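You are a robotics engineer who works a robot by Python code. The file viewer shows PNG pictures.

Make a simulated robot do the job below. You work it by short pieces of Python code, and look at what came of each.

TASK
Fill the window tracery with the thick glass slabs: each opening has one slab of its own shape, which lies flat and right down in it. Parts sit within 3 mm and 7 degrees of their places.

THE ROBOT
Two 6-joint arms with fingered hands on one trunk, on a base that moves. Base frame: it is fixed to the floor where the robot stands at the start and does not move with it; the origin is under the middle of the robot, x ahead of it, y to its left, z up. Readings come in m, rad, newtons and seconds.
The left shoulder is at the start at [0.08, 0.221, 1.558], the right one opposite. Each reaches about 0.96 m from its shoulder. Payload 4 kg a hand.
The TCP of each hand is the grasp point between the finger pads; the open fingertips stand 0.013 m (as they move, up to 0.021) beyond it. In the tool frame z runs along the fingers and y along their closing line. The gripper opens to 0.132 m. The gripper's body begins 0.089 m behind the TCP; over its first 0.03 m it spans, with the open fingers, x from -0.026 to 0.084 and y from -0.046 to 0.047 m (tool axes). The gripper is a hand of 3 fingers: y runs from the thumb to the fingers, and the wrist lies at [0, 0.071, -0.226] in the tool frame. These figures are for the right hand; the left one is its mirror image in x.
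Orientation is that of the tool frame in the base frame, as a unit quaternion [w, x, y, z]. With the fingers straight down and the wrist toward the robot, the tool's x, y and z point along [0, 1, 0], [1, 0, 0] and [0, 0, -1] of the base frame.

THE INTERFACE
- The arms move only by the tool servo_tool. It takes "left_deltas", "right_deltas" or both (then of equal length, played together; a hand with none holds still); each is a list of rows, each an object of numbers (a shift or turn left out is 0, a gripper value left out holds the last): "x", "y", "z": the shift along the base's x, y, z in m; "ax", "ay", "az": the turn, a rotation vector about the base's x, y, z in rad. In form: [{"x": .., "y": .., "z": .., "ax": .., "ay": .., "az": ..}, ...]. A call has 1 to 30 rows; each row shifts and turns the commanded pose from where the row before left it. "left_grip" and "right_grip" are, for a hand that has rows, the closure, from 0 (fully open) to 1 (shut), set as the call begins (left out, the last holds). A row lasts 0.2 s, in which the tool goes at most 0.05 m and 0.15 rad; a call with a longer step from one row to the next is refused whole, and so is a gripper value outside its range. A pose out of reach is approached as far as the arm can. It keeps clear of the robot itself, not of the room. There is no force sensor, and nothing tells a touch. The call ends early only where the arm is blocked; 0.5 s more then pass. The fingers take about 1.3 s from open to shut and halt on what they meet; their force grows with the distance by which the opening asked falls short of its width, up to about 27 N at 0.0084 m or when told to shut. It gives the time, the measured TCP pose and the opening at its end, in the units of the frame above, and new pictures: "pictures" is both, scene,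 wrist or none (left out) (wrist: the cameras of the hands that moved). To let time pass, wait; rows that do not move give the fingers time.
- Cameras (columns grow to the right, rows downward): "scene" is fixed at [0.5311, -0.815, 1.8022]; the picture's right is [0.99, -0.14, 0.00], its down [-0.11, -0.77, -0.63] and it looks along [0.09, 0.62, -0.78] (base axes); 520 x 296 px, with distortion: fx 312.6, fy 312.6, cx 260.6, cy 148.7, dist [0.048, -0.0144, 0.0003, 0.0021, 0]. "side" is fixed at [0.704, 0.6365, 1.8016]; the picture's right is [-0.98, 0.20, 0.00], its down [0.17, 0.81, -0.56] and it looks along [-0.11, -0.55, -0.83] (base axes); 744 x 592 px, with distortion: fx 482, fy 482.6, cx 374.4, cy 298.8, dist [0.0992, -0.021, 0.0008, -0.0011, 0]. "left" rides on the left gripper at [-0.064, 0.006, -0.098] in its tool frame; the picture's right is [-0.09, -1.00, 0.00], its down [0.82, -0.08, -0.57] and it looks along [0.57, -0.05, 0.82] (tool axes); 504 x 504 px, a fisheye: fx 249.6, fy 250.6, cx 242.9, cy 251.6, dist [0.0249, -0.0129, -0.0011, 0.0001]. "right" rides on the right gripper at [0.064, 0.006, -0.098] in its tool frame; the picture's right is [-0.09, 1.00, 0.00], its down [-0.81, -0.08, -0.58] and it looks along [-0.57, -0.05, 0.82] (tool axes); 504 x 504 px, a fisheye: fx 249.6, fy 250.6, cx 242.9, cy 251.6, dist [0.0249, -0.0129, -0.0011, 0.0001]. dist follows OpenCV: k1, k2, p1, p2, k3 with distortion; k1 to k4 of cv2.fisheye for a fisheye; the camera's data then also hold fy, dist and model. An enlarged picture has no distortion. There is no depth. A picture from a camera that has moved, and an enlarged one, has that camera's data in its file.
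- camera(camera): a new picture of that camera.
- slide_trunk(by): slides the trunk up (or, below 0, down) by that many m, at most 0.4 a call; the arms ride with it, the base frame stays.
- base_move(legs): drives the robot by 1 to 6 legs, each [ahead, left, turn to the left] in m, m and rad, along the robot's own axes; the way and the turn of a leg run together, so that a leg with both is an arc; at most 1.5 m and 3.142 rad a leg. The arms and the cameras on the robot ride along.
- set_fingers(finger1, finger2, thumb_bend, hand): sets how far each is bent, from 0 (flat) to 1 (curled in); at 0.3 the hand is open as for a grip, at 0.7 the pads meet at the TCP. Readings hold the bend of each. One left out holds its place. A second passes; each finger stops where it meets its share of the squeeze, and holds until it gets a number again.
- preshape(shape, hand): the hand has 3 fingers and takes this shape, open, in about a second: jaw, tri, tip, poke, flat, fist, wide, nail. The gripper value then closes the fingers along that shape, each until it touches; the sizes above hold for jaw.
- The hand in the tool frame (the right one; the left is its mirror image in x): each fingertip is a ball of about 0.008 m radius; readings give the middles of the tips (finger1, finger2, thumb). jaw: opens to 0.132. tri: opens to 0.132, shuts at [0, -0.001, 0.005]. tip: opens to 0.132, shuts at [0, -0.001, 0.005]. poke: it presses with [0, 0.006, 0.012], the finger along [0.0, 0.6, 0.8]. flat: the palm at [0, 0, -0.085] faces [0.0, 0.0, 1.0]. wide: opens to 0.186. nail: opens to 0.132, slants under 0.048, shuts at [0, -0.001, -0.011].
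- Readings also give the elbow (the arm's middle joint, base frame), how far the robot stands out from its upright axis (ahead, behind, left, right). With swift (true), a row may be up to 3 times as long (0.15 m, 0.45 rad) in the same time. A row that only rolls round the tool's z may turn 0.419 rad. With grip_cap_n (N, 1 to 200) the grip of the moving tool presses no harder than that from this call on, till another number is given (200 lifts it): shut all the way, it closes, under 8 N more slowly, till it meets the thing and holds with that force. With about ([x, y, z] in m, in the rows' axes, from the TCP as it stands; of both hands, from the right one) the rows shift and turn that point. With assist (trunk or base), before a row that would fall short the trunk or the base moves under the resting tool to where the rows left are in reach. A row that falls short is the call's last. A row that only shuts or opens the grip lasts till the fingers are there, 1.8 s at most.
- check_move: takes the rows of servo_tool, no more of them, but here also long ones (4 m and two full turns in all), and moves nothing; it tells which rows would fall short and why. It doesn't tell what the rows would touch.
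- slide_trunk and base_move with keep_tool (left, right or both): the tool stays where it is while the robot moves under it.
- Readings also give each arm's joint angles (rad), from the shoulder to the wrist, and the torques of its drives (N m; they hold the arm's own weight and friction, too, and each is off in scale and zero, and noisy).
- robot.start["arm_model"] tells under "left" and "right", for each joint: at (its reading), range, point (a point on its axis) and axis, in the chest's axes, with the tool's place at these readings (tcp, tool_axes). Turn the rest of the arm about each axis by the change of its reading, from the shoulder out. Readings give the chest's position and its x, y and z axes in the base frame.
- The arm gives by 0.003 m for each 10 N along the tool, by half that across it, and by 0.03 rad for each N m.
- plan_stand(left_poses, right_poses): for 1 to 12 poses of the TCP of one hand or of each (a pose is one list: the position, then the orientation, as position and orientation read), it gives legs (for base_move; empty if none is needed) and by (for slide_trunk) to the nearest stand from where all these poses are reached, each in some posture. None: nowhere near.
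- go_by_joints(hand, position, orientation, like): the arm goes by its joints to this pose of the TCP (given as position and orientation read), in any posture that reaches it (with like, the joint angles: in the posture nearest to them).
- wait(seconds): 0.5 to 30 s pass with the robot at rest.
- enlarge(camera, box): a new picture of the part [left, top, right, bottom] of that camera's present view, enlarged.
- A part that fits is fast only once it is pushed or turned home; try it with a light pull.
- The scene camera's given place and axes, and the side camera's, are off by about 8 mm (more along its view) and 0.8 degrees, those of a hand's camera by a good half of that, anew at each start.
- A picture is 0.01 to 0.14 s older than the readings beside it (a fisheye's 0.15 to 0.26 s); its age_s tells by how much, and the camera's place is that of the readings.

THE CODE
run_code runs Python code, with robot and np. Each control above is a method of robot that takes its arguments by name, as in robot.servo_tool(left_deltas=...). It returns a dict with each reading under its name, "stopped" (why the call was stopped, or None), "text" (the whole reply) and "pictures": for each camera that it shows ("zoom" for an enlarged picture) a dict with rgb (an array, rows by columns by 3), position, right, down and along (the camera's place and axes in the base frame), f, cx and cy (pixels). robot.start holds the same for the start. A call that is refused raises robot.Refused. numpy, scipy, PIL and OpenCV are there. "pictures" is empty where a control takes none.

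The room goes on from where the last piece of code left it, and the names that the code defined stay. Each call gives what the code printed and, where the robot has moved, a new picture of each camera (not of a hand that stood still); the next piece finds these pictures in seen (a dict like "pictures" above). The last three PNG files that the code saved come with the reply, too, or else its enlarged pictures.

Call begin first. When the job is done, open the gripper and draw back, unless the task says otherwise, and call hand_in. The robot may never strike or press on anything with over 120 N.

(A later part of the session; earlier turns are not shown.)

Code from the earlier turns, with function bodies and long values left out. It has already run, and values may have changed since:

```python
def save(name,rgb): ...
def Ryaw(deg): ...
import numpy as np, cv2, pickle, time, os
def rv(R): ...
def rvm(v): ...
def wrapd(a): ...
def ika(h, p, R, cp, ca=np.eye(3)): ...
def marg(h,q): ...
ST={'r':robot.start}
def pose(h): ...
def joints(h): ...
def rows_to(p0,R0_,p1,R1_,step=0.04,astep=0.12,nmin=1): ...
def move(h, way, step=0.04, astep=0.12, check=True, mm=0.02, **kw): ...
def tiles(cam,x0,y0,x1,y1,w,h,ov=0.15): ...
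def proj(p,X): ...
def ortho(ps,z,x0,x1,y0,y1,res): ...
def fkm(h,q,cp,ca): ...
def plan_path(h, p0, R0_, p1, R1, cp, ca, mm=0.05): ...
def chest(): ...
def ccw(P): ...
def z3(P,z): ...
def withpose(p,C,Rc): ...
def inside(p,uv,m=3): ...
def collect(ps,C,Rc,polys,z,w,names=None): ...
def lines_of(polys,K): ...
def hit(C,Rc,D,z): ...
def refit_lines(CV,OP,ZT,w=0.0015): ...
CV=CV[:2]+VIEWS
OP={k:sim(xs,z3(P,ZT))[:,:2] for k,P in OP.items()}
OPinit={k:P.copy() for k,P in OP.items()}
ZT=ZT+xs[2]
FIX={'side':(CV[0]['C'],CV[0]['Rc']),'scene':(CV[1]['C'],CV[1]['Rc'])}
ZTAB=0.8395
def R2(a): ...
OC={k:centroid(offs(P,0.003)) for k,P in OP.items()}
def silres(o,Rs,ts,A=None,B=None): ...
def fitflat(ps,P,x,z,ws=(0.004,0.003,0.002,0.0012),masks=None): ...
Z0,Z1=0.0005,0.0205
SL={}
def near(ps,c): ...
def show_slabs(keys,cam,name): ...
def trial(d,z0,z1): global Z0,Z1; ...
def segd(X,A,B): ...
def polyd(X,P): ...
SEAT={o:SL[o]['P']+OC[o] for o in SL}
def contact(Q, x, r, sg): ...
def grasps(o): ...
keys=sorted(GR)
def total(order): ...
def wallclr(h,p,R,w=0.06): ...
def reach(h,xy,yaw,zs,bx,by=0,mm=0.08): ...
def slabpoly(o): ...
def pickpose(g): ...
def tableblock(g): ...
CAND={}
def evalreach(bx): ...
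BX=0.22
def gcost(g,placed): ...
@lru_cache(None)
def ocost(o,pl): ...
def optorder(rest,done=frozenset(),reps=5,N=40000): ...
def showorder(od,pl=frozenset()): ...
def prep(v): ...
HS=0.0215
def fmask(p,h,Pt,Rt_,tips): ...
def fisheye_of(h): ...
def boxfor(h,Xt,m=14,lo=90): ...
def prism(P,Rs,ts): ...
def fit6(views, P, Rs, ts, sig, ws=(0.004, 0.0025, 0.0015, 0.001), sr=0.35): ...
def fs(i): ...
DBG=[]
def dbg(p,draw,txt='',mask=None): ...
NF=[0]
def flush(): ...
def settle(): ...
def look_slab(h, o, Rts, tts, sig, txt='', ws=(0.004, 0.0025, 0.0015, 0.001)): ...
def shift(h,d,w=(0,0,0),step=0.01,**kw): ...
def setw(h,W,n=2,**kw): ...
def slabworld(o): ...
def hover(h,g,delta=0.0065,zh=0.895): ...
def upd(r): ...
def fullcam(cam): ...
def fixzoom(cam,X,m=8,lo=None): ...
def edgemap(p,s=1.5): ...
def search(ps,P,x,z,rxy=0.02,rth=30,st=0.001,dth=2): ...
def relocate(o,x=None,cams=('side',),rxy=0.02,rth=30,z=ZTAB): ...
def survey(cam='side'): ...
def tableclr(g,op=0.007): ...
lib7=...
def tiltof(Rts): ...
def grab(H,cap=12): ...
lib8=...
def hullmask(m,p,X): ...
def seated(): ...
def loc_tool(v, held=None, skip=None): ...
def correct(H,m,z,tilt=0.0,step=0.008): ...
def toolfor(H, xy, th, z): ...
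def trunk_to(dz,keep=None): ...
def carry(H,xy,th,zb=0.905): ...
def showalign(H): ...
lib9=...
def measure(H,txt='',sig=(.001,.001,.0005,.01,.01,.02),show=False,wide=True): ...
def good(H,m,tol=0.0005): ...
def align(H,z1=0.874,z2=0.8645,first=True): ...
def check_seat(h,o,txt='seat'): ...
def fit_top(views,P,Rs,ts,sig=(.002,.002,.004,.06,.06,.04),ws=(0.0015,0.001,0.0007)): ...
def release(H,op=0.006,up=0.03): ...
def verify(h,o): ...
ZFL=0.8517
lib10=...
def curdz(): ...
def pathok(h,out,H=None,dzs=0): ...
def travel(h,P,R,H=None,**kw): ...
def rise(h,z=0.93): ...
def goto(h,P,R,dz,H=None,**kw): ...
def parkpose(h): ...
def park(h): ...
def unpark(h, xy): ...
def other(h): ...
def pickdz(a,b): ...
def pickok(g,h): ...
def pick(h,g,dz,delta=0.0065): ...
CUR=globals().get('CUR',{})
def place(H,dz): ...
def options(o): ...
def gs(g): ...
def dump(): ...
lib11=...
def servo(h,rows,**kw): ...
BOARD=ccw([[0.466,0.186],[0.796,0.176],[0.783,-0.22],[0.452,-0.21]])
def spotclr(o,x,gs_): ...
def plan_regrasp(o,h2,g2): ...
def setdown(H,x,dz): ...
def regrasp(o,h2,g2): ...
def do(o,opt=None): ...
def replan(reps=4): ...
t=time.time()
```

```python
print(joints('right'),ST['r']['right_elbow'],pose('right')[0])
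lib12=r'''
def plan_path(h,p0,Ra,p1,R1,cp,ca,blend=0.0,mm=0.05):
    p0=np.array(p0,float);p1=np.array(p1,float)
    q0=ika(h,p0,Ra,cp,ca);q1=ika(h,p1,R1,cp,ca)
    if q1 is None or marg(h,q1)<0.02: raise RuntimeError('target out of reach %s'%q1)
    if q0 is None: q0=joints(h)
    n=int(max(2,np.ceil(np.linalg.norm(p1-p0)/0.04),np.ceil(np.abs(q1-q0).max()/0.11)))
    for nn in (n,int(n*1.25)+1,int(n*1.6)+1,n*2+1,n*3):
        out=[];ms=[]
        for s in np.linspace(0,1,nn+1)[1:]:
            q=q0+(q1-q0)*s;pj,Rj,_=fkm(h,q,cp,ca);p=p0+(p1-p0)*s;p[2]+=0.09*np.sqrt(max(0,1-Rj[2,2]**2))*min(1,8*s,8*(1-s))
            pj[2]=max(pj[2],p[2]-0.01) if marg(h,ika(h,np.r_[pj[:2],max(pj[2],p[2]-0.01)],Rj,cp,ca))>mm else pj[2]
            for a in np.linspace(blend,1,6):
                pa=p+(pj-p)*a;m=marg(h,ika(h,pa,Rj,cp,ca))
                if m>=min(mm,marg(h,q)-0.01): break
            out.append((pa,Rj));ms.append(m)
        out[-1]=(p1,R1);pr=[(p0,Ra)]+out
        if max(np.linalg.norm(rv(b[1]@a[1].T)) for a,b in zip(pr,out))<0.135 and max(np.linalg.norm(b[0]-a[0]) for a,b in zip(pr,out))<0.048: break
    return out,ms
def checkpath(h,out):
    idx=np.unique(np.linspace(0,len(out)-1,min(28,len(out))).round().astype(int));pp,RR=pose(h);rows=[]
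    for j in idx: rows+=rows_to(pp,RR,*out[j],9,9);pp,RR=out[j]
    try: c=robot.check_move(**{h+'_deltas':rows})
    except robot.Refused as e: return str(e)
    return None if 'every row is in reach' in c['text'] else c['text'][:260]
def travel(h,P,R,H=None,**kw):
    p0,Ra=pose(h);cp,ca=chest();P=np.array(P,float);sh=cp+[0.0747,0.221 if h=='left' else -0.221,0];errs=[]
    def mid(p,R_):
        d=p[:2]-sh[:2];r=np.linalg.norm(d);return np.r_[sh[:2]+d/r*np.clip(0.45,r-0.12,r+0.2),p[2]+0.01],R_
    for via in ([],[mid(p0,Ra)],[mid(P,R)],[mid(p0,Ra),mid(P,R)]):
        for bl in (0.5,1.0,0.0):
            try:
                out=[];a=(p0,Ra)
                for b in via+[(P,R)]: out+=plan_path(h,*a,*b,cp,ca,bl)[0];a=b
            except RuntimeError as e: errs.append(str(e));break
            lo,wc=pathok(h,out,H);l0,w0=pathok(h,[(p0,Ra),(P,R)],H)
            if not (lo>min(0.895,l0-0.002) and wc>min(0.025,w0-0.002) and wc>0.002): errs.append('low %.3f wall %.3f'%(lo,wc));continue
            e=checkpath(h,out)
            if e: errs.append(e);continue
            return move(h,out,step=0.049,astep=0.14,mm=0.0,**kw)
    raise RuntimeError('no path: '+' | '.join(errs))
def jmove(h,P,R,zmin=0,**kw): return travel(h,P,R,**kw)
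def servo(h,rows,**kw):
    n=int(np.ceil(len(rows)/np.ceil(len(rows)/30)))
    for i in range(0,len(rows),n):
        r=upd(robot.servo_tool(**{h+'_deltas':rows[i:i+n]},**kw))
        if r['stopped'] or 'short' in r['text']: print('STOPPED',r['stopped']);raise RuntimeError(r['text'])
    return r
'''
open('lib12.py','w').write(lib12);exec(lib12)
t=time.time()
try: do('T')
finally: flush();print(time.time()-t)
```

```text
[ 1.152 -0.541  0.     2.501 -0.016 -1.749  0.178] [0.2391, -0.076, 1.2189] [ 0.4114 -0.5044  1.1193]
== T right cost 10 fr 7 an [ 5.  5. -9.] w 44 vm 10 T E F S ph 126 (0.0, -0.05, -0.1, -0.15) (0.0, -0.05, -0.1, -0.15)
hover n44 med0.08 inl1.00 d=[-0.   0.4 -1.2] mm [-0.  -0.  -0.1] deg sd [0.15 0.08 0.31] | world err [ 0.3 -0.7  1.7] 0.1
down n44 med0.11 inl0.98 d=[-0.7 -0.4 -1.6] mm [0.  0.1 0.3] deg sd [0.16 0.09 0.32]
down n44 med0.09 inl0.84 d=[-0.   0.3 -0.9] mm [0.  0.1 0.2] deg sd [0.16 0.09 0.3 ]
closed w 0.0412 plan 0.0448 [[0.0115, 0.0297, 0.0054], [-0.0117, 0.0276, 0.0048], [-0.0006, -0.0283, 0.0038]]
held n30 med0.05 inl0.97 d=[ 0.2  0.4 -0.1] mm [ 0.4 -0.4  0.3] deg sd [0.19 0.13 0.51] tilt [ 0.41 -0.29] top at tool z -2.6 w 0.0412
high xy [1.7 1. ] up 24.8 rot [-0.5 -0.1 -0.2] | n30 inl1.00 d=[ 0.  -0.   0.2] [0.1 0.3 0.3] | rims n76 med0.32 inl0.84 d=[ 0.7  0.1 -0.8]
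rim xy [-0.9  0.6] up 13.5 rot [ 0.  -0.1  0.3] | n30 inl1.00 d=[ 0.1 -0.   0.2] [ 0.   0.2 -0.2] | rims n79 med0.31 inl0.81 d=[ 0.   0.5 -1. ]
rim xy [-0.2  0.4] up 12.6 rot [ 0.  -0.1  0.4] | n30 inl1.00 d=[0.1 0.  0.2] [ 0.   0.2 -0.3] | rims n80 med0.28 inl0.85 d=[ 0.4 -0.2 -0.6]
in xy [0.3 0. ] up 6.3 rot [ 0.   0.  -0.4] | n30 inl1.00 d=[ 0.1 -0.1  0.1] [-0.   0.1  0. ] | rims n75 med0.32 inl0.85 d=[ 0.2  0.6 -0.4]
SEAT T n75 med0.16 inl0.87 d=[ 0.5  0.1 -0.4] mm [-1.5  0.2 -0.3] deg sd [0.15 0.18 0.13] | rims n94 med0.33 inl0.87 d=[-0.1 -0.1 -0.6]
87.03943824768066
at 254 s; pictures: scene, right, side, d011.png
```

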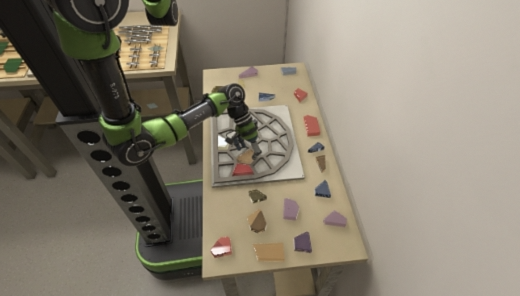

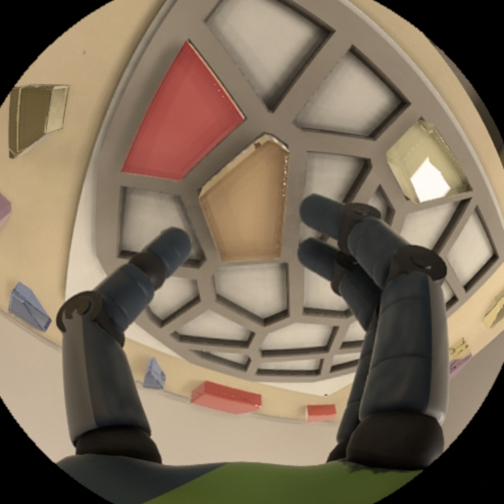

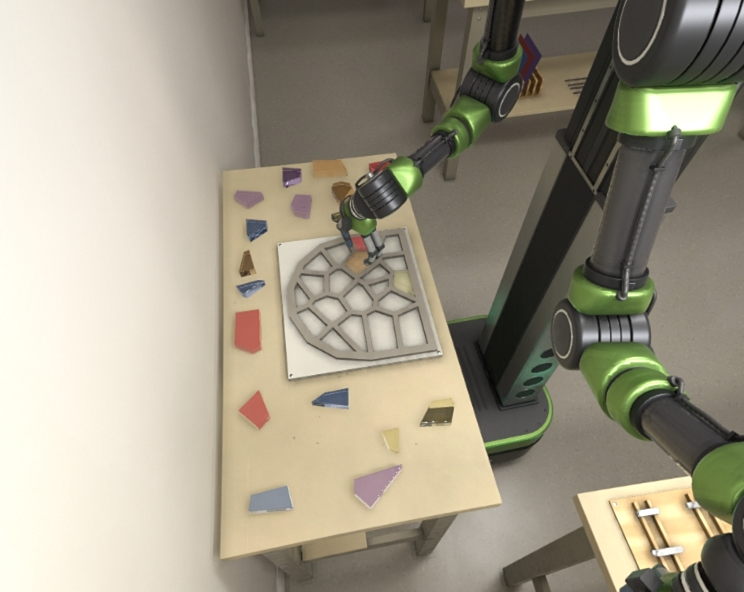

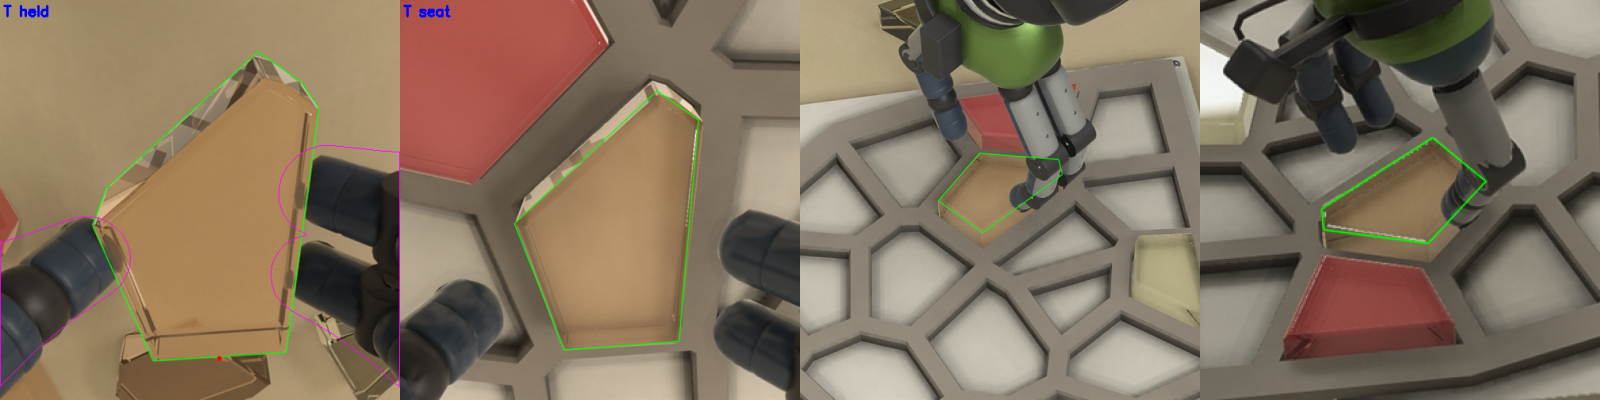

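```python
def run(seq):
    t=time.time()
    try:
        for o in seq:
            i=do(o)
            if i=='blocked': return
            del DBG[-2:]
            if i['inl']<0.6 or i['x'][2]>0.0012 or np.degrees(np.abs(i['x'][3:5]).max())>3.5: print('SEAT DOUBTFUL');return
    finally: flush();print('wall s',round(time.time()-t),'seated',''.join(sorted(seated())))
run('ER')
```

```text
== E right cost 22 fr 10 an [-12. -12.  10.] w 61 vm 3 T P F  ph 270 (0.0, -0.05, -0.1) (0.0, -0.05, -0.1, -0.15)
hover n44 med0.11 inl1.00 d=[-0.1 -0.6 -1.4] mm [ 0.  -0.  -0.3] deg sd [0.17 0.09 0.29] | world err [0.4 0.6 1.3] 0.3
down n44 med0.08 inl1.00 d=[-0.1  0.5 -0.3] mm [-0.  -0.   0.2] deg sd [0.18 0.1  0.24]
closed w 0.0561 plan 0.0611 [[0.0121, 0.0348, 0.0052], [-0.0122, 0.0403, 0.0048], [0.0002, -0.035, 0.0043]]
held n29 med0.04 inl1.00 d=[-0.5  1.2 -0. ] mm [ 0.6  0.7 -0.1] deg sd [0.22 0.18 0.38] tilt [0.6  0.64] top at tool z -1.9 w 0.0561
high xy [-2.7 -0.4] up 23.1 rot [ 0.3 -1.   0. ] | n30 inl1.00 d=[-0.4 -0.3  0.5] [-0.2  0.2  0. ] | rims n56 med0.15 inl0.88 d=[ 0.1 -0.2 -0.6]
rim xy [1.5 0.9] up 12.6 rot [ 0.2 -0.1  0.6] | n29 inl1.00 d=[-0.  -0.3  0.2] [-0.3 -0.1 -0.5] | rims n42 med0.21 inl0.90 d=[-0.4  0.2 -2.1]
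rim xy [-1.4 -1. ] up 12.8 rot [-0.1 -0.3 -0.6] | n30 inl1.00 d=[-0.3 -0.2  0.4] [0.  0.2 0.2] | rims n45 med0.14 inl0.91 d=[-0.5 -0.  -0.4]
rim xy [0.4 0.8] up 12.9 rot [ 0.3 -0.3  0.1] | n30 inl1.00 d=[-0.4 -0.3  0.5] [-0.2  0.2 -0. ] | rims n43 med0.17 inl0.93 d=[ 0.6 -0.1 -1. ]
in xy [0.6 0.3] up 6.9 rot [ 0.3 -0.1 -0.1] | n30 inl1.00 d=[ 0.4 -0.3 -0.1] [-0.1  0.1  0.1] | rims n37 med0.20 inl0.84 d=[ 0.8  0.5 -0.6]
SEAT E n66 med0.13 inl0.80 d=[-0.3  0.4  0.2] mm [ 0.8  0.9 -0.4] deg sd [0.18 0.12 0.19] | rims n63 med0.24 inl0.86 d=[ 0.6  0.5 -0.3]
== R right cost 18 fr 12 an [  7.   7. -16.] w 26 vm 6 T J F S ph 285 (-0.15, -0.2, -0.25) (0.0, -0.05, -0.1, -0.15, -0.2)
hover n30 med0.14 inl0.97 d=[ 2.3  0.8 -1.2] mm [0.  0.  0.2] deg sd [0.22 0.11 0.51] | world err [-0.9 -2.2  1.5] -0.2
down n27 med0.06 inl1.00 d=[ 0.3 -2.1 -1.4] mm [ 0.  0. -0.] deg sd [0.24 0.09 0.43]
down n30 med0.06 inl1.00 d=[ 0.2  0.  -0.6] mm [ 0.   0.  -0.2] deg sd [0.23 0.09 0.39]
closed w 0.0245 plan 0.0269 [[0.012, 0.0203, 0.0045], [-0.0119, 0.0165, 0.0049], [-0.0002, -0.0202, 0.0033]]
held n14 med0.06 inl1.00 d=[-0.2 -0.3  0.2] mm [-0.1  0.5  0.8] deg sd [0.35 0.25 0.66] tilt [-0.13  0.49] top at tool z -1.8 w 0.0245
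wall s 155 seated EFIT
Traceback (most recent call last):
  File "code48", line 11, in <module>
    run('ER')
    ~~~^^^^^^
  File "code48", line 6, in run
    i=do(o)
RuntimeError: poor fit in hand
at 310 s; pictures: scene, right, left, side, d012.png
```

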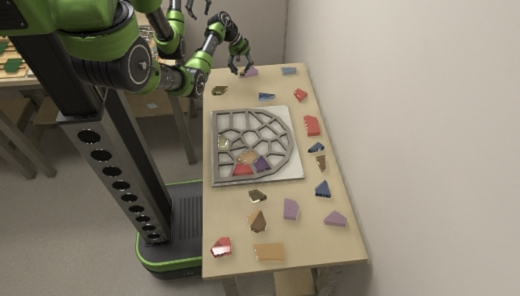

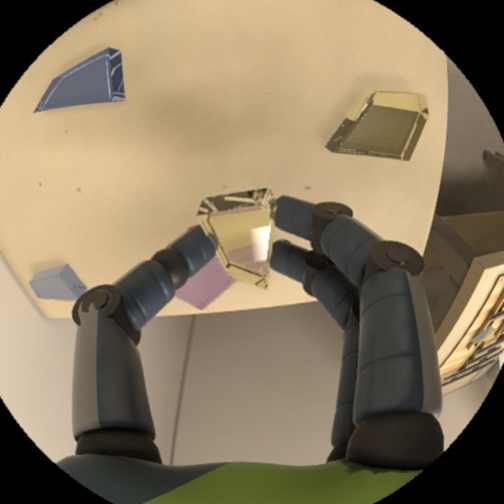

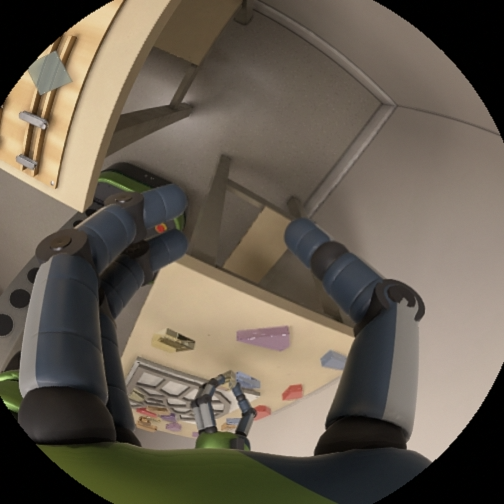

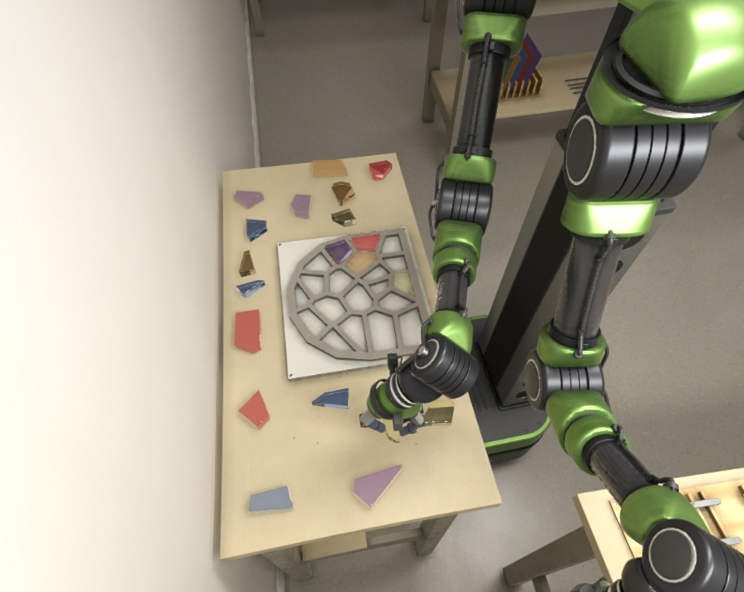

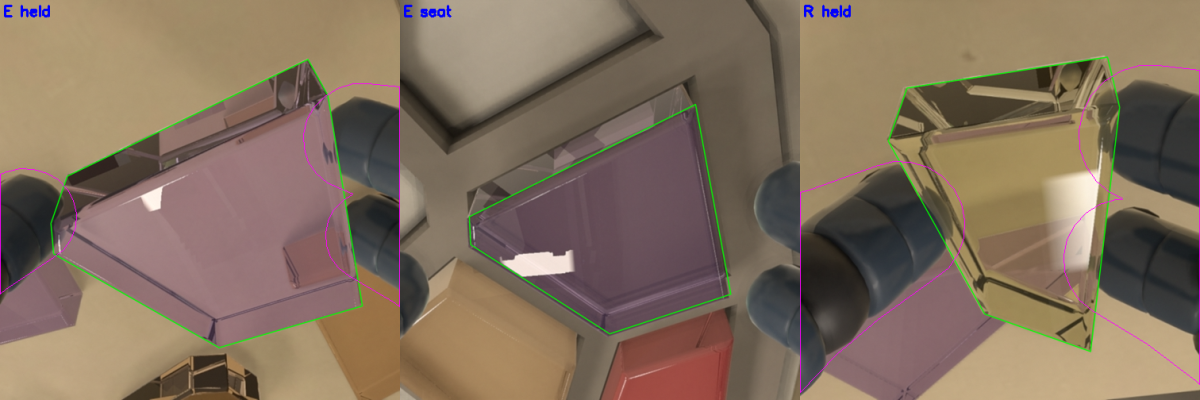

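```python
lib7=lib7.replace("i['n']<15","i['n']<10");open('lib7.py','w').write(lib7);exec(lib7)
lib13=r'''
def correct(H,m,z,tilt=0.0,step=0.008):
    Pv,Rv,Rw,tw=m;e=OC[H['o']]-tw[:2];k=0.6 if np.linalg.norm(e)<0.0016 else 0.8
    w=-rv(Rw)*[tilt,tilt,0.7];Rn=rvm(w)@Rv;Pn=np.r_[tw[:2]+k*e,z]-Rn@H['tts']
    shift(H['h'],Pn-Pv,w,step=step)
def run(seq):
    t=time.time()
    try:
        for o in seq:
            i=do(o)
            if i=='blocked': return
            del DBG[-2:]
            if i['inl']<0.6 or i['x'][2]>0.0012 or np.degrees(np.abs(i['x'][3:5]).max())>3.5: print('SEAT DOUBTFUL');return
    finally: flush();print('wall s',round(time.time()-t),'seated',''.join(sorted(seated())))
'''
lib9=lib9.replace("i['n']>=10 and","i['n']>=8 and");open('lib9.py','w').write(lib9);exec(lib9)
open('lib13.py','w').write(lib13);exec(lib13)
H=CUR['H'];H['Rts0'],H['tts0']=H['Rts'],H['tts'];SL['R']['z']=9.
try: place(H,-0.15);dump()
finally: flush()
```

```text
high xy [-1.2  1. ] up 24.1 rot [ 0.2 -0.7 -0.1] | n16 inl1.00 d=[ 0.  -0.2  0.3] [0.  0.1 0. ] | rims n57 med0.11 inl0.95 d=[-0.5  0.9 -0.7]
rim xy [-0.4 -0.1] up 13.0 rot [ 0.1 -0.1 -0. ] | n16 inl1.00 d=[ 0.1 -0.1  0.2] [ 0.   0.1 -0.1] | rims n56 med0.14 inl0.95 d=[-0.4  1.2 -0.3]
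in xy [0.2 0.5] up 5.9 rot [ 0.1 -0.1  0.4] | n16 inl1.00 d=[ 0.3 -0.   0.1] [ 0.   0.  -0.5] | rims n44 med0.11 inl0.98 d=[-0.1  0.7 -0.2]
SEAT R n52 med0.12 inl0.81 d=[ 0.   0.9 -0.2] mm [-2.3 -1.   0.2] deg sd [0.2  0.12 0.18] | rims n78 med0.18 inl0.90 d=[-0.1  0.5 -0.2]
at 330 s; pictures: scene, right, side, d013.png
```

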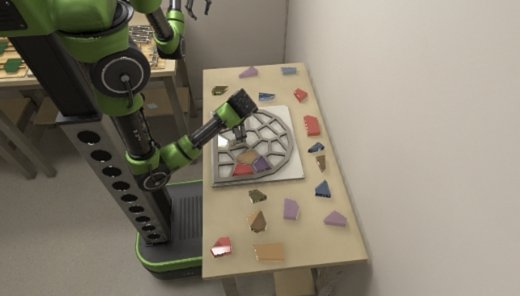

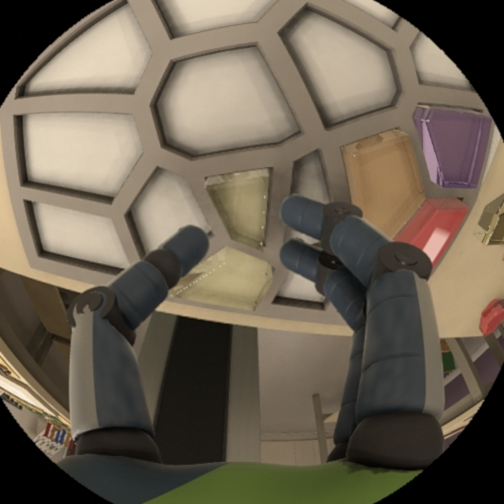

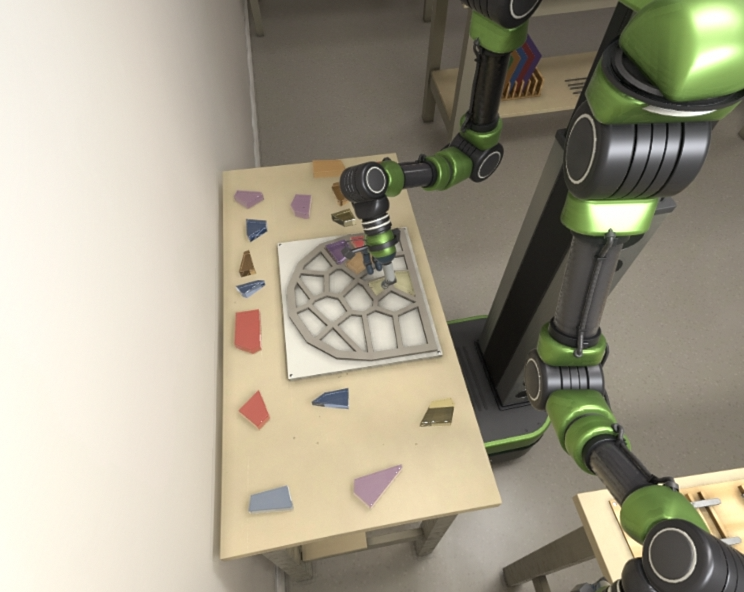

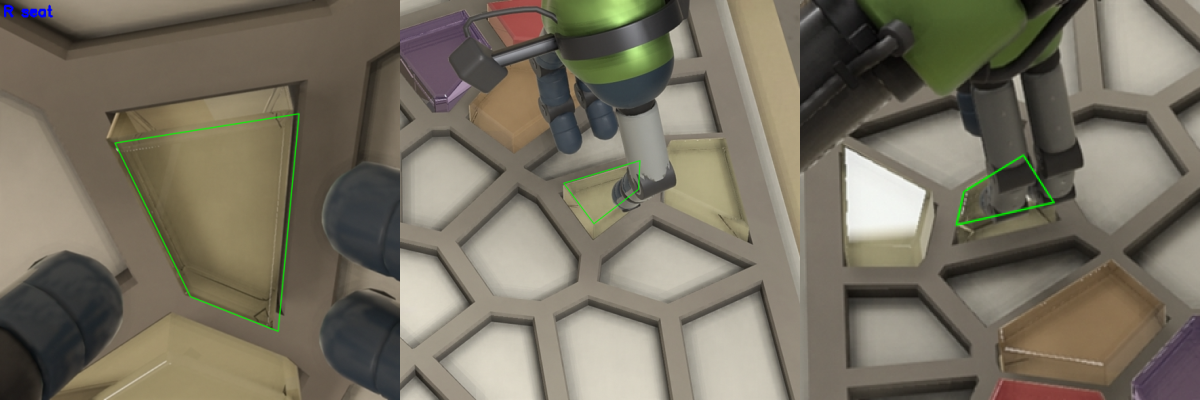

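```python
run('A')
```

```text
== A left cost 7 fr 5 an [-2. -2.  8.] w 33 vm 18 T  F O ph 210 (-0.05, -0.1, -0.15, -0.2, -0.25) (0.0, -0.05, -0.1, -0.15, -0.2, -0.25)
hover n42 med0.05 inl1.00 d=[-1.8  0.3 -1.6] mm [-0.   0.   0.2] deg sd [0.15 0.07 0.33] | world err [-1.3 -0.4  1. ] -0.2
down n42 med0.08 inl1.00 d=[-0.6 -1.9  0.5] mm [0.  0.  0.2] deg sd [0.15 0.07 0.26]
down n42 med0.08 inl1.00 d=[-0.1  0.  -0.4] mm [0.  0.  0.2] deg sd [0.16 0.07 0.26]
closed w 0.0303 plan 0.0335 [[-0.0121, 0.0223, 0.0049], [0.0114, 0.021, 0.0051], [0.0005, -0.0239, 0.0038]]
held n27 med0.06 inl1.00 d=[-0.  -0.7 -0.3] mm [0.6 0.5 0.1] deg sd [0.16 0.13 0.47] tilt [0.67 0.49] top at tool z -2.2 w 0.0303
high xy [-0.4  2.4] up 22.7 rot [ 0.1 -1.3  0.4] | n27 inl1.00 d=[-0.1 -0.2  0. ] [-0.  -0.  -0.2] | rims n35 med0.11 inl1.00 d=[-0.2 -0.3  0.2]
rim xy [0.  0.8] up 12.8 rot [-0.3 -0.2  0.3] | n27 inl1.00 d=[-0.2 -0.2  0. ] [ 0.   0.  -0.2] | rims n39 med0.10 inl0.97 d=[ 0.5  0.6 -0.8]
rim xy [0.  0.1] up 11.7 rot [-0.3 -0.1 -0.2] | n27 inl1.00 d=[-0.1 -0.4  0. ] [-0.  -0.  -0.1] | rims n40 med0.16 inl0.97 d=[ 0.5 -0.2  0.3]
in xy [ 0.1 -0.2] up 6.4 rot [-0.3 -0.1 -0.1] | n27 inl1.00 d=[-0.1 -0.4  0.1] [-0.   0.  -0.2] | rims n37 med0.13 inl1.00 d=[-0.   0.  -0.1]
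SEAT A n72 med0.14 inl0.93 d=[-0.  -0.8 -0.7] mm [-0.6  0.9 -0.1] deg sd [0.17 0.3  0.24] | rims n56 med0.16 inl0.93 d=[ 0.3 -0.1  0.3]
wall s 113 seated AEFIRT
at 372 s; pictures: scene, right, left, side, d014.png
```

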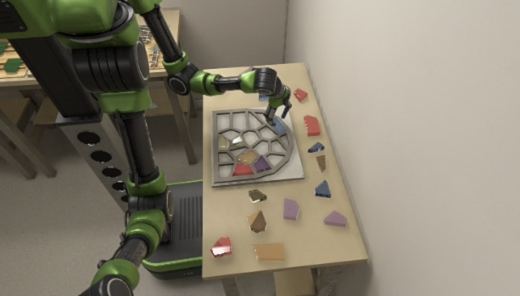

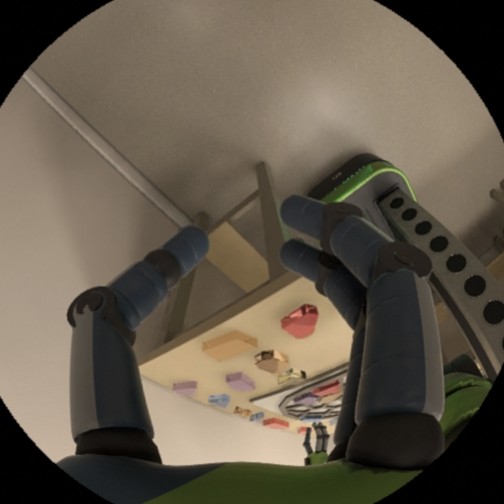

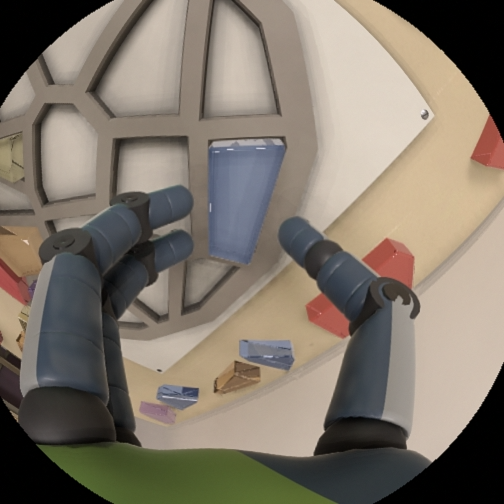

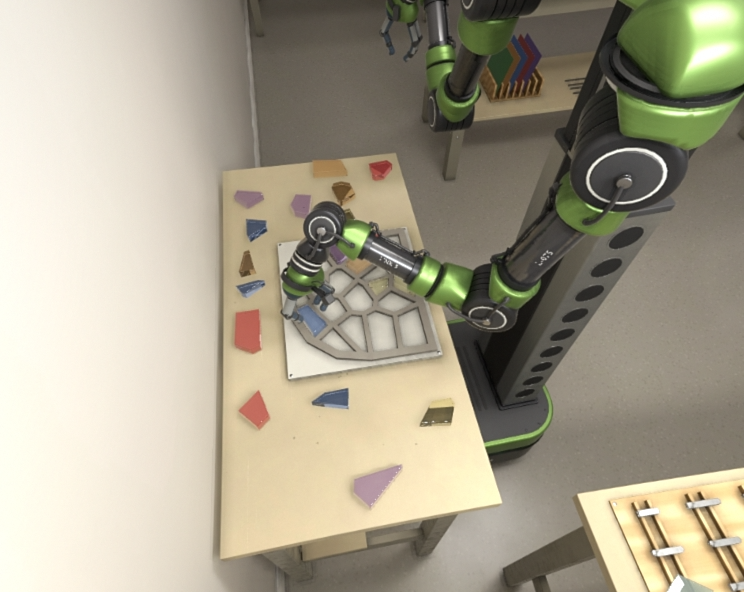

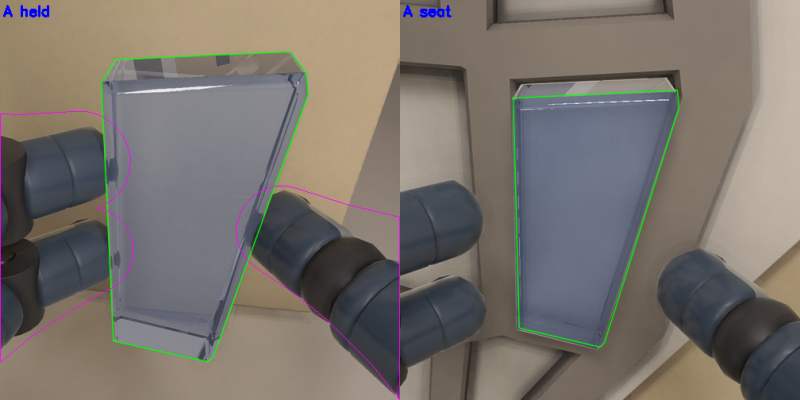

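```python
run('G')
```

```text
== G left cost 0 fr 0 an [-1. -1. -1.] w 54 vm 9 T  F H ph 87 () (0.0, -0.05, -0.1, -0.15, -0.2, -0.25)
regrasp G left cost 18 fr 12 an [ 11.  11. -13.] w 44 vm 17 T  F F ph 345 to [0.78 0.42] 180 (0.0, -0.05, -0.1, -0.15, -0.2, -0.25) (0.0, -0.05, -0.1, -0.15, -0.2, -0.25) (0.0, -0.05, -0.1, -0.15, -0.2, -0.25)
hover n42 med0.08 inl1.00 d=[ 0.3  1.  -0.9] mm [ 0. -0. -0.] deg sd [0.17 0.08 0.37] | world err [-0.8 -0.8  0.3] -0.0
down n42 med0.10 inl1.00 d=[-0.7 -0.8 -0.5] mm [ 0. -0.  0.] deg sd [0.18 0.09 0.28]
closed w 0.041 plan 0.0441 [[-0.0114, 0.026, 0.0042], [0.0118, 0.0317, 0.0049], [-0.0007, -0.0273, 0.0029]]
held n27 med0.05 inl1.00 d=[ 0.7  1.5 -1. ] mm [0.7 0.2 0.2] deg sd [0.21 0.12 0.43] tilt [0.72 0.17] top at tool z -4.5 w 0.041
setdown n28 med0.03 inl1.00 d=[ 0.6 -0.5  0.6] mm [-0.9 -0.2 -0.2] deg sd [0.2  0.13 0.38] gap 9.5
hover n42 med0.08 inl1.00 d=[-0.5 -1.4 -0.8] mm [ 0.  -0.   0.4] deg sd [0.15 0.09 0.31] | world err [-0.2  1.4  0.7] -0.4
down n42 med0.07 inl1.00 d=[0.7 0.  0.2] mm [ 0.  0. -0.] deg sd [0.15 0.1  0.27]
closed w 0.0508 plan 0.0546 [[-0.0118, 0.0338, 0.0046], [0.0124, 0.0335, 0.0051], [0.0002, -0.0341, 0.0036]]
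held n29 med0.03 inl1.00 d=[-0.1  0.3 -0.4] mm [-0.2  0.5 -0.1] deg sd [0.21 0.17 0.37] tilt [-0.17  0.51] top at tool z -1.6 w 0.0508
high xy [ 1.7 -0.5] up 23.8 rot [ 0.2  0.3 -0.1] | n29 inl1.00 d=[-0.3 -0.5  0.4] [ 0.2 -0.2  0. ] | rims n30 med0.34 inl0.87 d=[-0.3 -0.1 -0.4]
rim xy [ 0.7 -0.1] up 12.7 rot [-0.1  0.  -0.2] | n29 inl1.00 d=[-0.4 -0.5  0.2] [ 0.1 -0.2  0.2] | rims n37 med0.40 inl0.68 d=[ 0.7 -0.6 -0.2]
rim xy [ 0.7 -0.2] up 12.9 rot [-0.1  0.  -0.2] | n29 inl1.00 d=[-0.4 -0.5  0.2] [ 0.1 -0.2  0.2] | rims n37 med0.56 inl0.68 d=[ 0.6 -0.7 -0.1]
rim xy [-0.7  0.4] up 12.3 rot [-0.1  0.1 -0.1] | n29 inl1.00 d=[-0.3 -0.5  0.4] [ 0.2 -0.2 -0. ] | rims n27 med0.31 inl0.81 d=[-1.2 -0.   0. ]
in xy [-0.1 -0.7] up 5.8 rot [0.1 0.  0.2] | n29 inl1.00 d=[-0.4 -0.5  0.3] [ 0.1 -0.2  0.2] | rims n26 med0.30 inl0.77 d=[-1.7 -0.9  0.1]
SEAT G n69 med0.16 inl0.81 d=[-0.8 -0.2 -0.1] mm [-0.5 -1.3 -0.1] deg sd [0.14 0.14 0.26] | rims n30 med0.27 inl0.77 d=[-0.3 -0.4  0.4]
wall s 190 seated AEFGIRT
at 441 s; pictures: scene, left, side, d015.png
```

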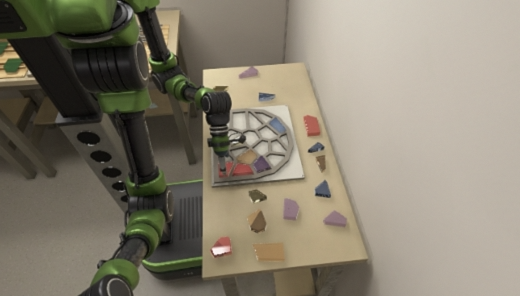

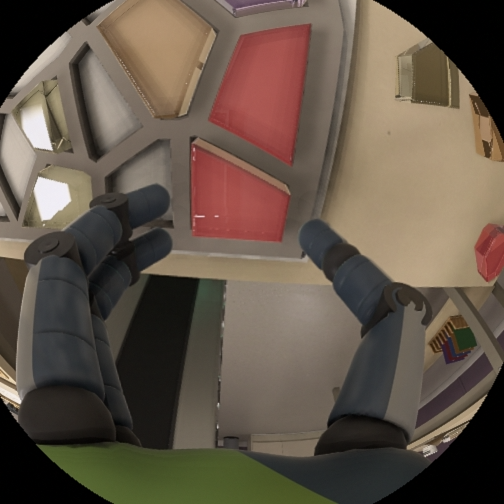

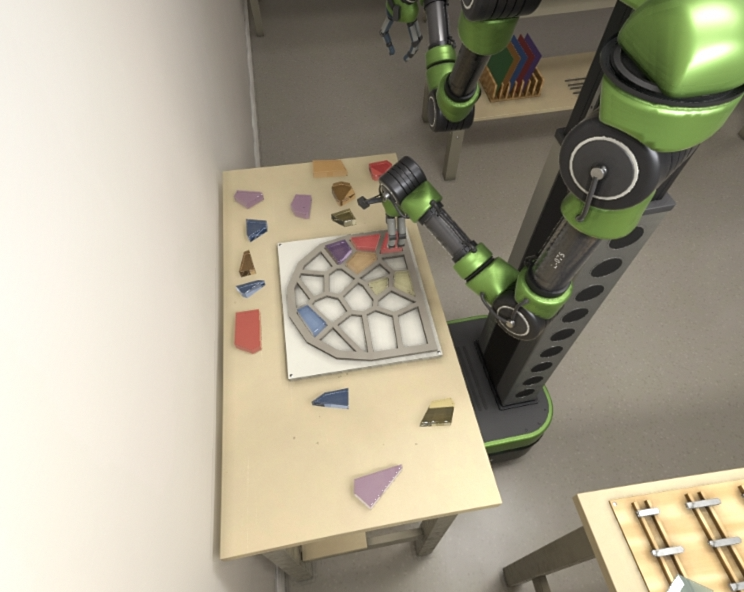

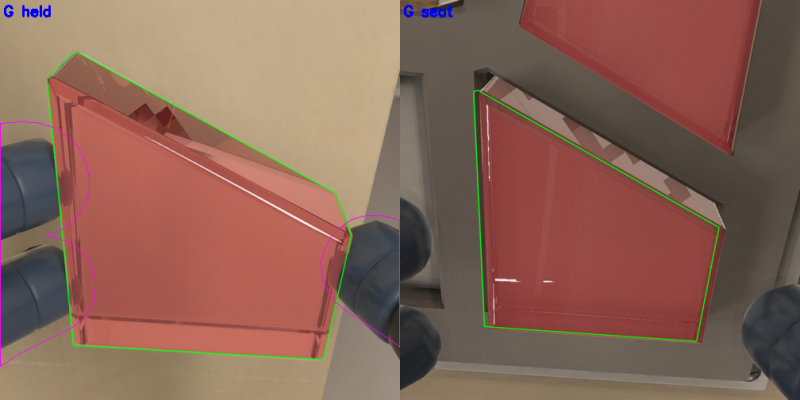

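```python
v=CV[0];pp=[(41,1073),(57,580),(124,342),(296,149),(545,46),(805,54),(1037,166),(1203,367),(1255,612),(1240,1110)]
X=z3(np.array([(0.79-r*0.0003,0.19-c*0.0003) for c,r in pp]),0.865);OUT=ccw(hit(v['C'],v['Rc'],(X-v['C0'])@v['Rc0'],ZT))[::-1].copy()
OPinit['X']=OUT.copy();D_={'X':OUT}
for w in (0.003,0.002,0.001): D_=refit_lines(CV,D_,ZT,w);OPinit['X']=D_['X'].copy()
print(((D_['X']-OUT)*1000).round(1).tolist());OP2={**OP,**D_}
res={}
for v in CV:
    K,D,Wt=collect(v['ps'],v['C'],v['Rc'],D_,ZT,0.0015)
    if K:
        N,c=lines_of(D_,K)
        for k,e in zip(K,(hit(v['C'],v['Rc'],D,ZT)*N).sum(1)-c): res.setdefault(k[1],[]).append(e*1000)
print({k:(len(e),round(float(np.median(np.abs(e))),2)) for k,e in sorted(res.items())})
lib8=lib8.replace("v['Rc'],OP,ZT,ws=(0.0025","v['Rc'],OP2,ZT,ws=(0.0025");open('lib8.py','w').write(lib8)
exec(lib8[lib8.index('def loc_tool'):lib8.index('def measure')])
pickle.dump(OP2,open('OP2.pkl','wb'))
park('left')
def audit(show=True):
    A={'side':tiles('side',280,222,445,372,112,89),'scene':tiles('scene',208,104,298,186,80,45)};A={c:[withpose(p,*FIX[c]) for p in ps] for c,ps in A.items()}
    for o in sorted(seated()):
        P=SL[o]['P'];X=prism(P,*slabworld(o));vs=[(p,None) for c in A for p in A[c] if inside(p,proj(p,X),-40).all()]
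        R,t,i=fit_top(vs,P,*slabworld(o));print(o,fs(i))
    if show:
        ims=[]
        for c in A:
            im=ortho(A[c],ZFL+Z1,0.45,0.79,-0.21,0.18,0.0005)
            for o in seated(): cv2.polylines(im,[(np.c_[(0.18-SEAT[o][:,1]),(0.79-SEAT[o][:,0])]/0.0005*16).round().astype(np.int32)],True,(0,255,0),1,cv2.LINE_AA,4)
            ims.append(im)
        NF[0]+=1;save('d%03d.png'%NF[0],np.hstack(ims))
    return A
A=audit()
```

```text
[[-0.3, 0.4], [-1.1, 0.3], [0.2, 0.3], [0.5, -0.7], [-0.0, 0.9], [-0.2, -1.6], [-1.9, -3.4], [-1.8, -1.2], [-2.0, -0.6], [-0.2, 0.3]]
{0: (128, 0.12), 1: (84, 0.12), 2: (79, 0.13), 3: (83, 0.08), 4: (78, 0.1), 5: (59, 0.13), 6: (68, 0.13), 7: (70, 0.1), 8: (106, 0.16), 9: (423, 0.08)}
A n68 med0.08 inl0.96 d=[-0.1 -1.  -0.6] mm [-0.   0.7 -0.1] deg sd [0.14 0.17 0.13]
E n72 med0.06 inl0.94 d=[-0.9  0.1 -0.5] mm [ 0.7 -0.4  0.1] deg sd [0.11 0.21 0.12]
F n89 med0.09 inl0.83 d=[-0.6 -1.3 -0.2] mm [ 8.2 -1.4  1.2] deg sd [0.13 0.4  0.17]
G n67 med0.13 inl0.76 d=[-0.6 -1.1 -0.5] mm [-0.6 -0.1 -0.3] deg sd [0.15 0.34 0.14]
I n64 med0.09 inl0.83 d=[ 0.3  0.  -0.9] mm [-2.9  1.9 -1. ] deg sd [0.15 0.49 0.15]
R n73 med0.06 inl0.79 d=[-0.7  0.  -0.6] mm [1.7 0.8 0.2] deg sd [0.1  0.23 0.11]
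T n96 med0.19 inl0.88 d=[-0.4 -0.1 -0.6] mm [-1.2 -1.5 -0.7] deg sd [0.11 0.2  0.11]
at 449 s; pictures: scene, left, side, d016.png
```

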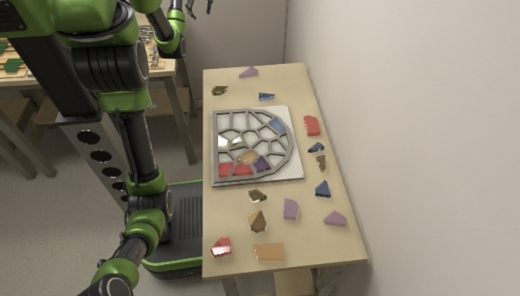

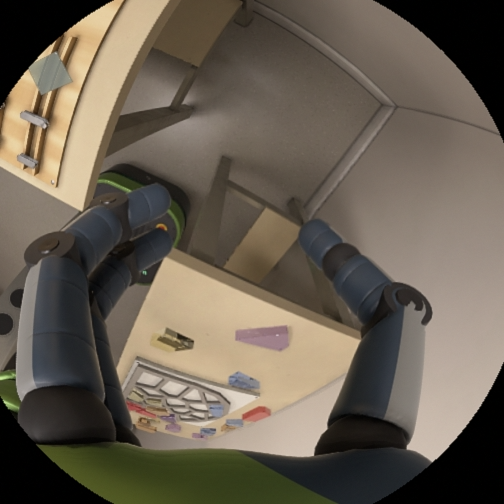

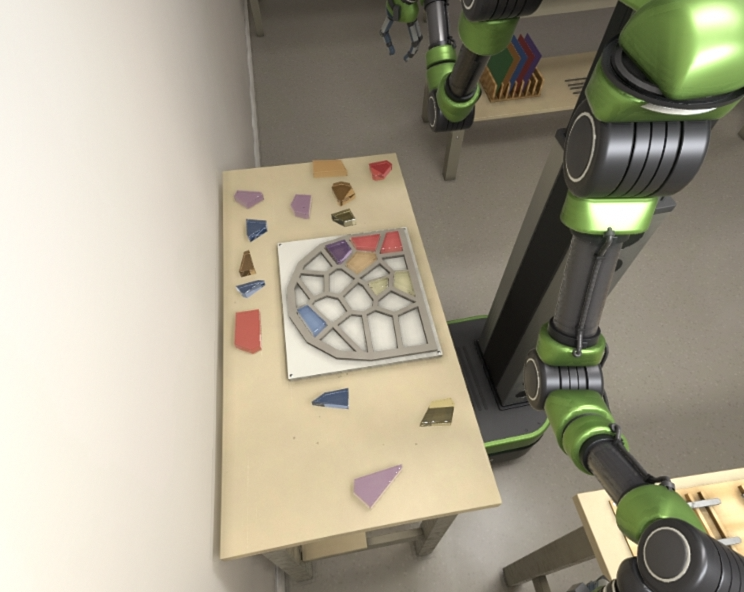

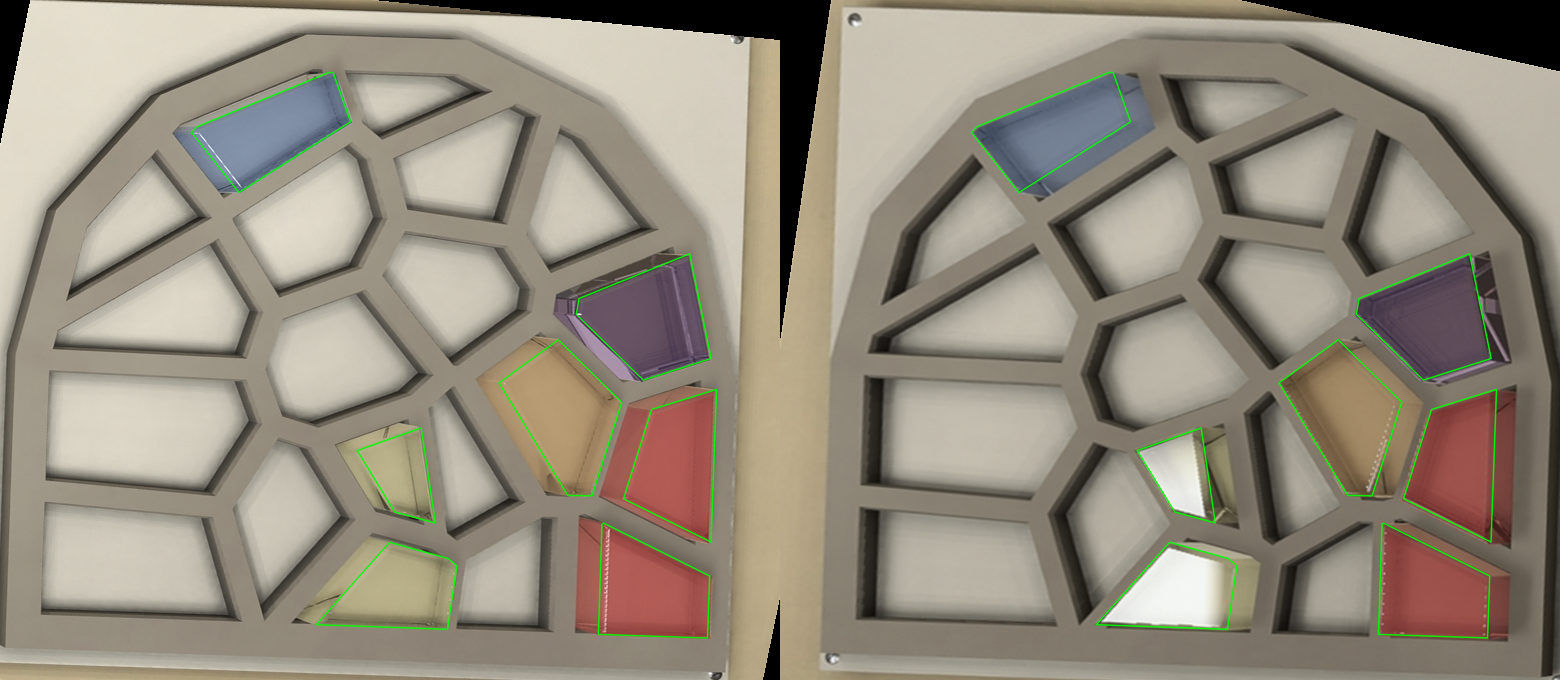

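```python
run('S')
```

```text
== S left cost 23 fr 14 an [ -2.  -2. -15.] w 62 vm 4 T Q F H ph 207 () (0.0, -0.05, -0.1, -0.15)
regrasp S right cost 23 fr 14 an [ -2.  -2. -15.] w 62 vm 4 T Q F H ph 207 to [0.6  0.26] 15 (-0.05, -0.1, -0.15) (0.0, -0.05, -0.1, -0.15, -0.2, -0.25) (0.0, -0.05, -0.1, -0.15, -0.2)
wall s 10 seated AEFGIRT
Traceback (most recent call last):
  File "code53", line 2, in <module>
    run('S')
    ~~~^^^^^
RuntimeError: no path: low 0.911 wall -0.004 | low 0.909 wall -0.039 | low 0.911 wall -0.015 | low 0.911 wall -0.008 | low 0.909 wall -0.032 | low 0.911 wall -0.008 | target out of reach [-0.2504  0.2501  0.      1.7492 -0.7713 -2.0141 -1.7233] | target out of reach [-0.2504  0.2501  0.      1.7492 -0.7713 -2.0141 -1.7233]
at 453 s; pictures: scene, right, side, d017.png
```

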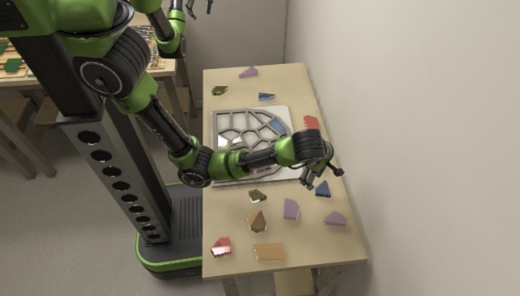

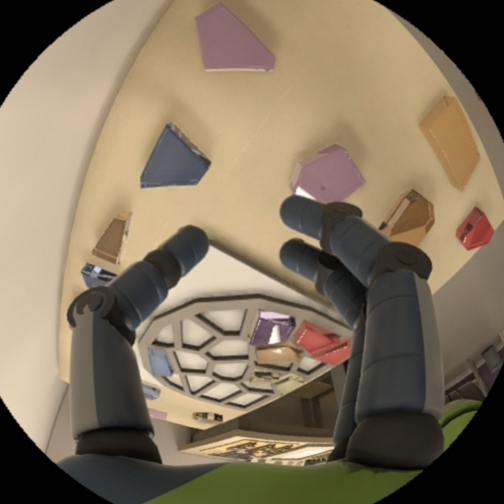

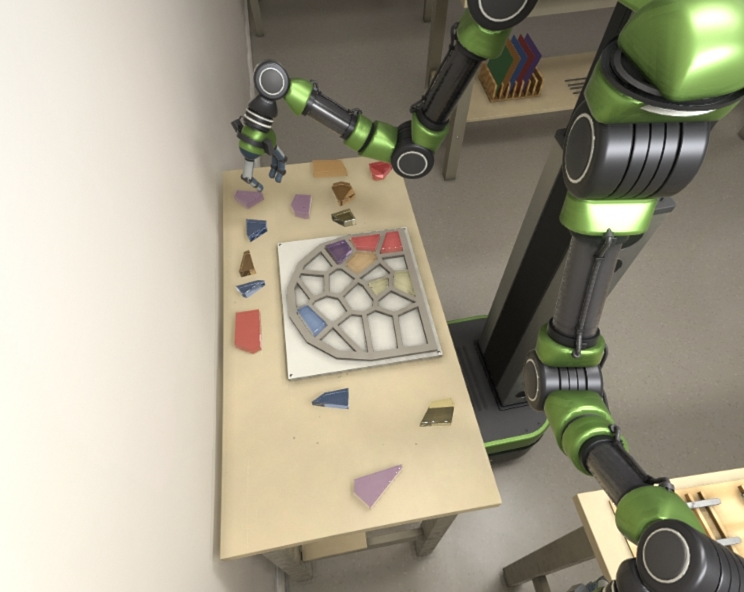

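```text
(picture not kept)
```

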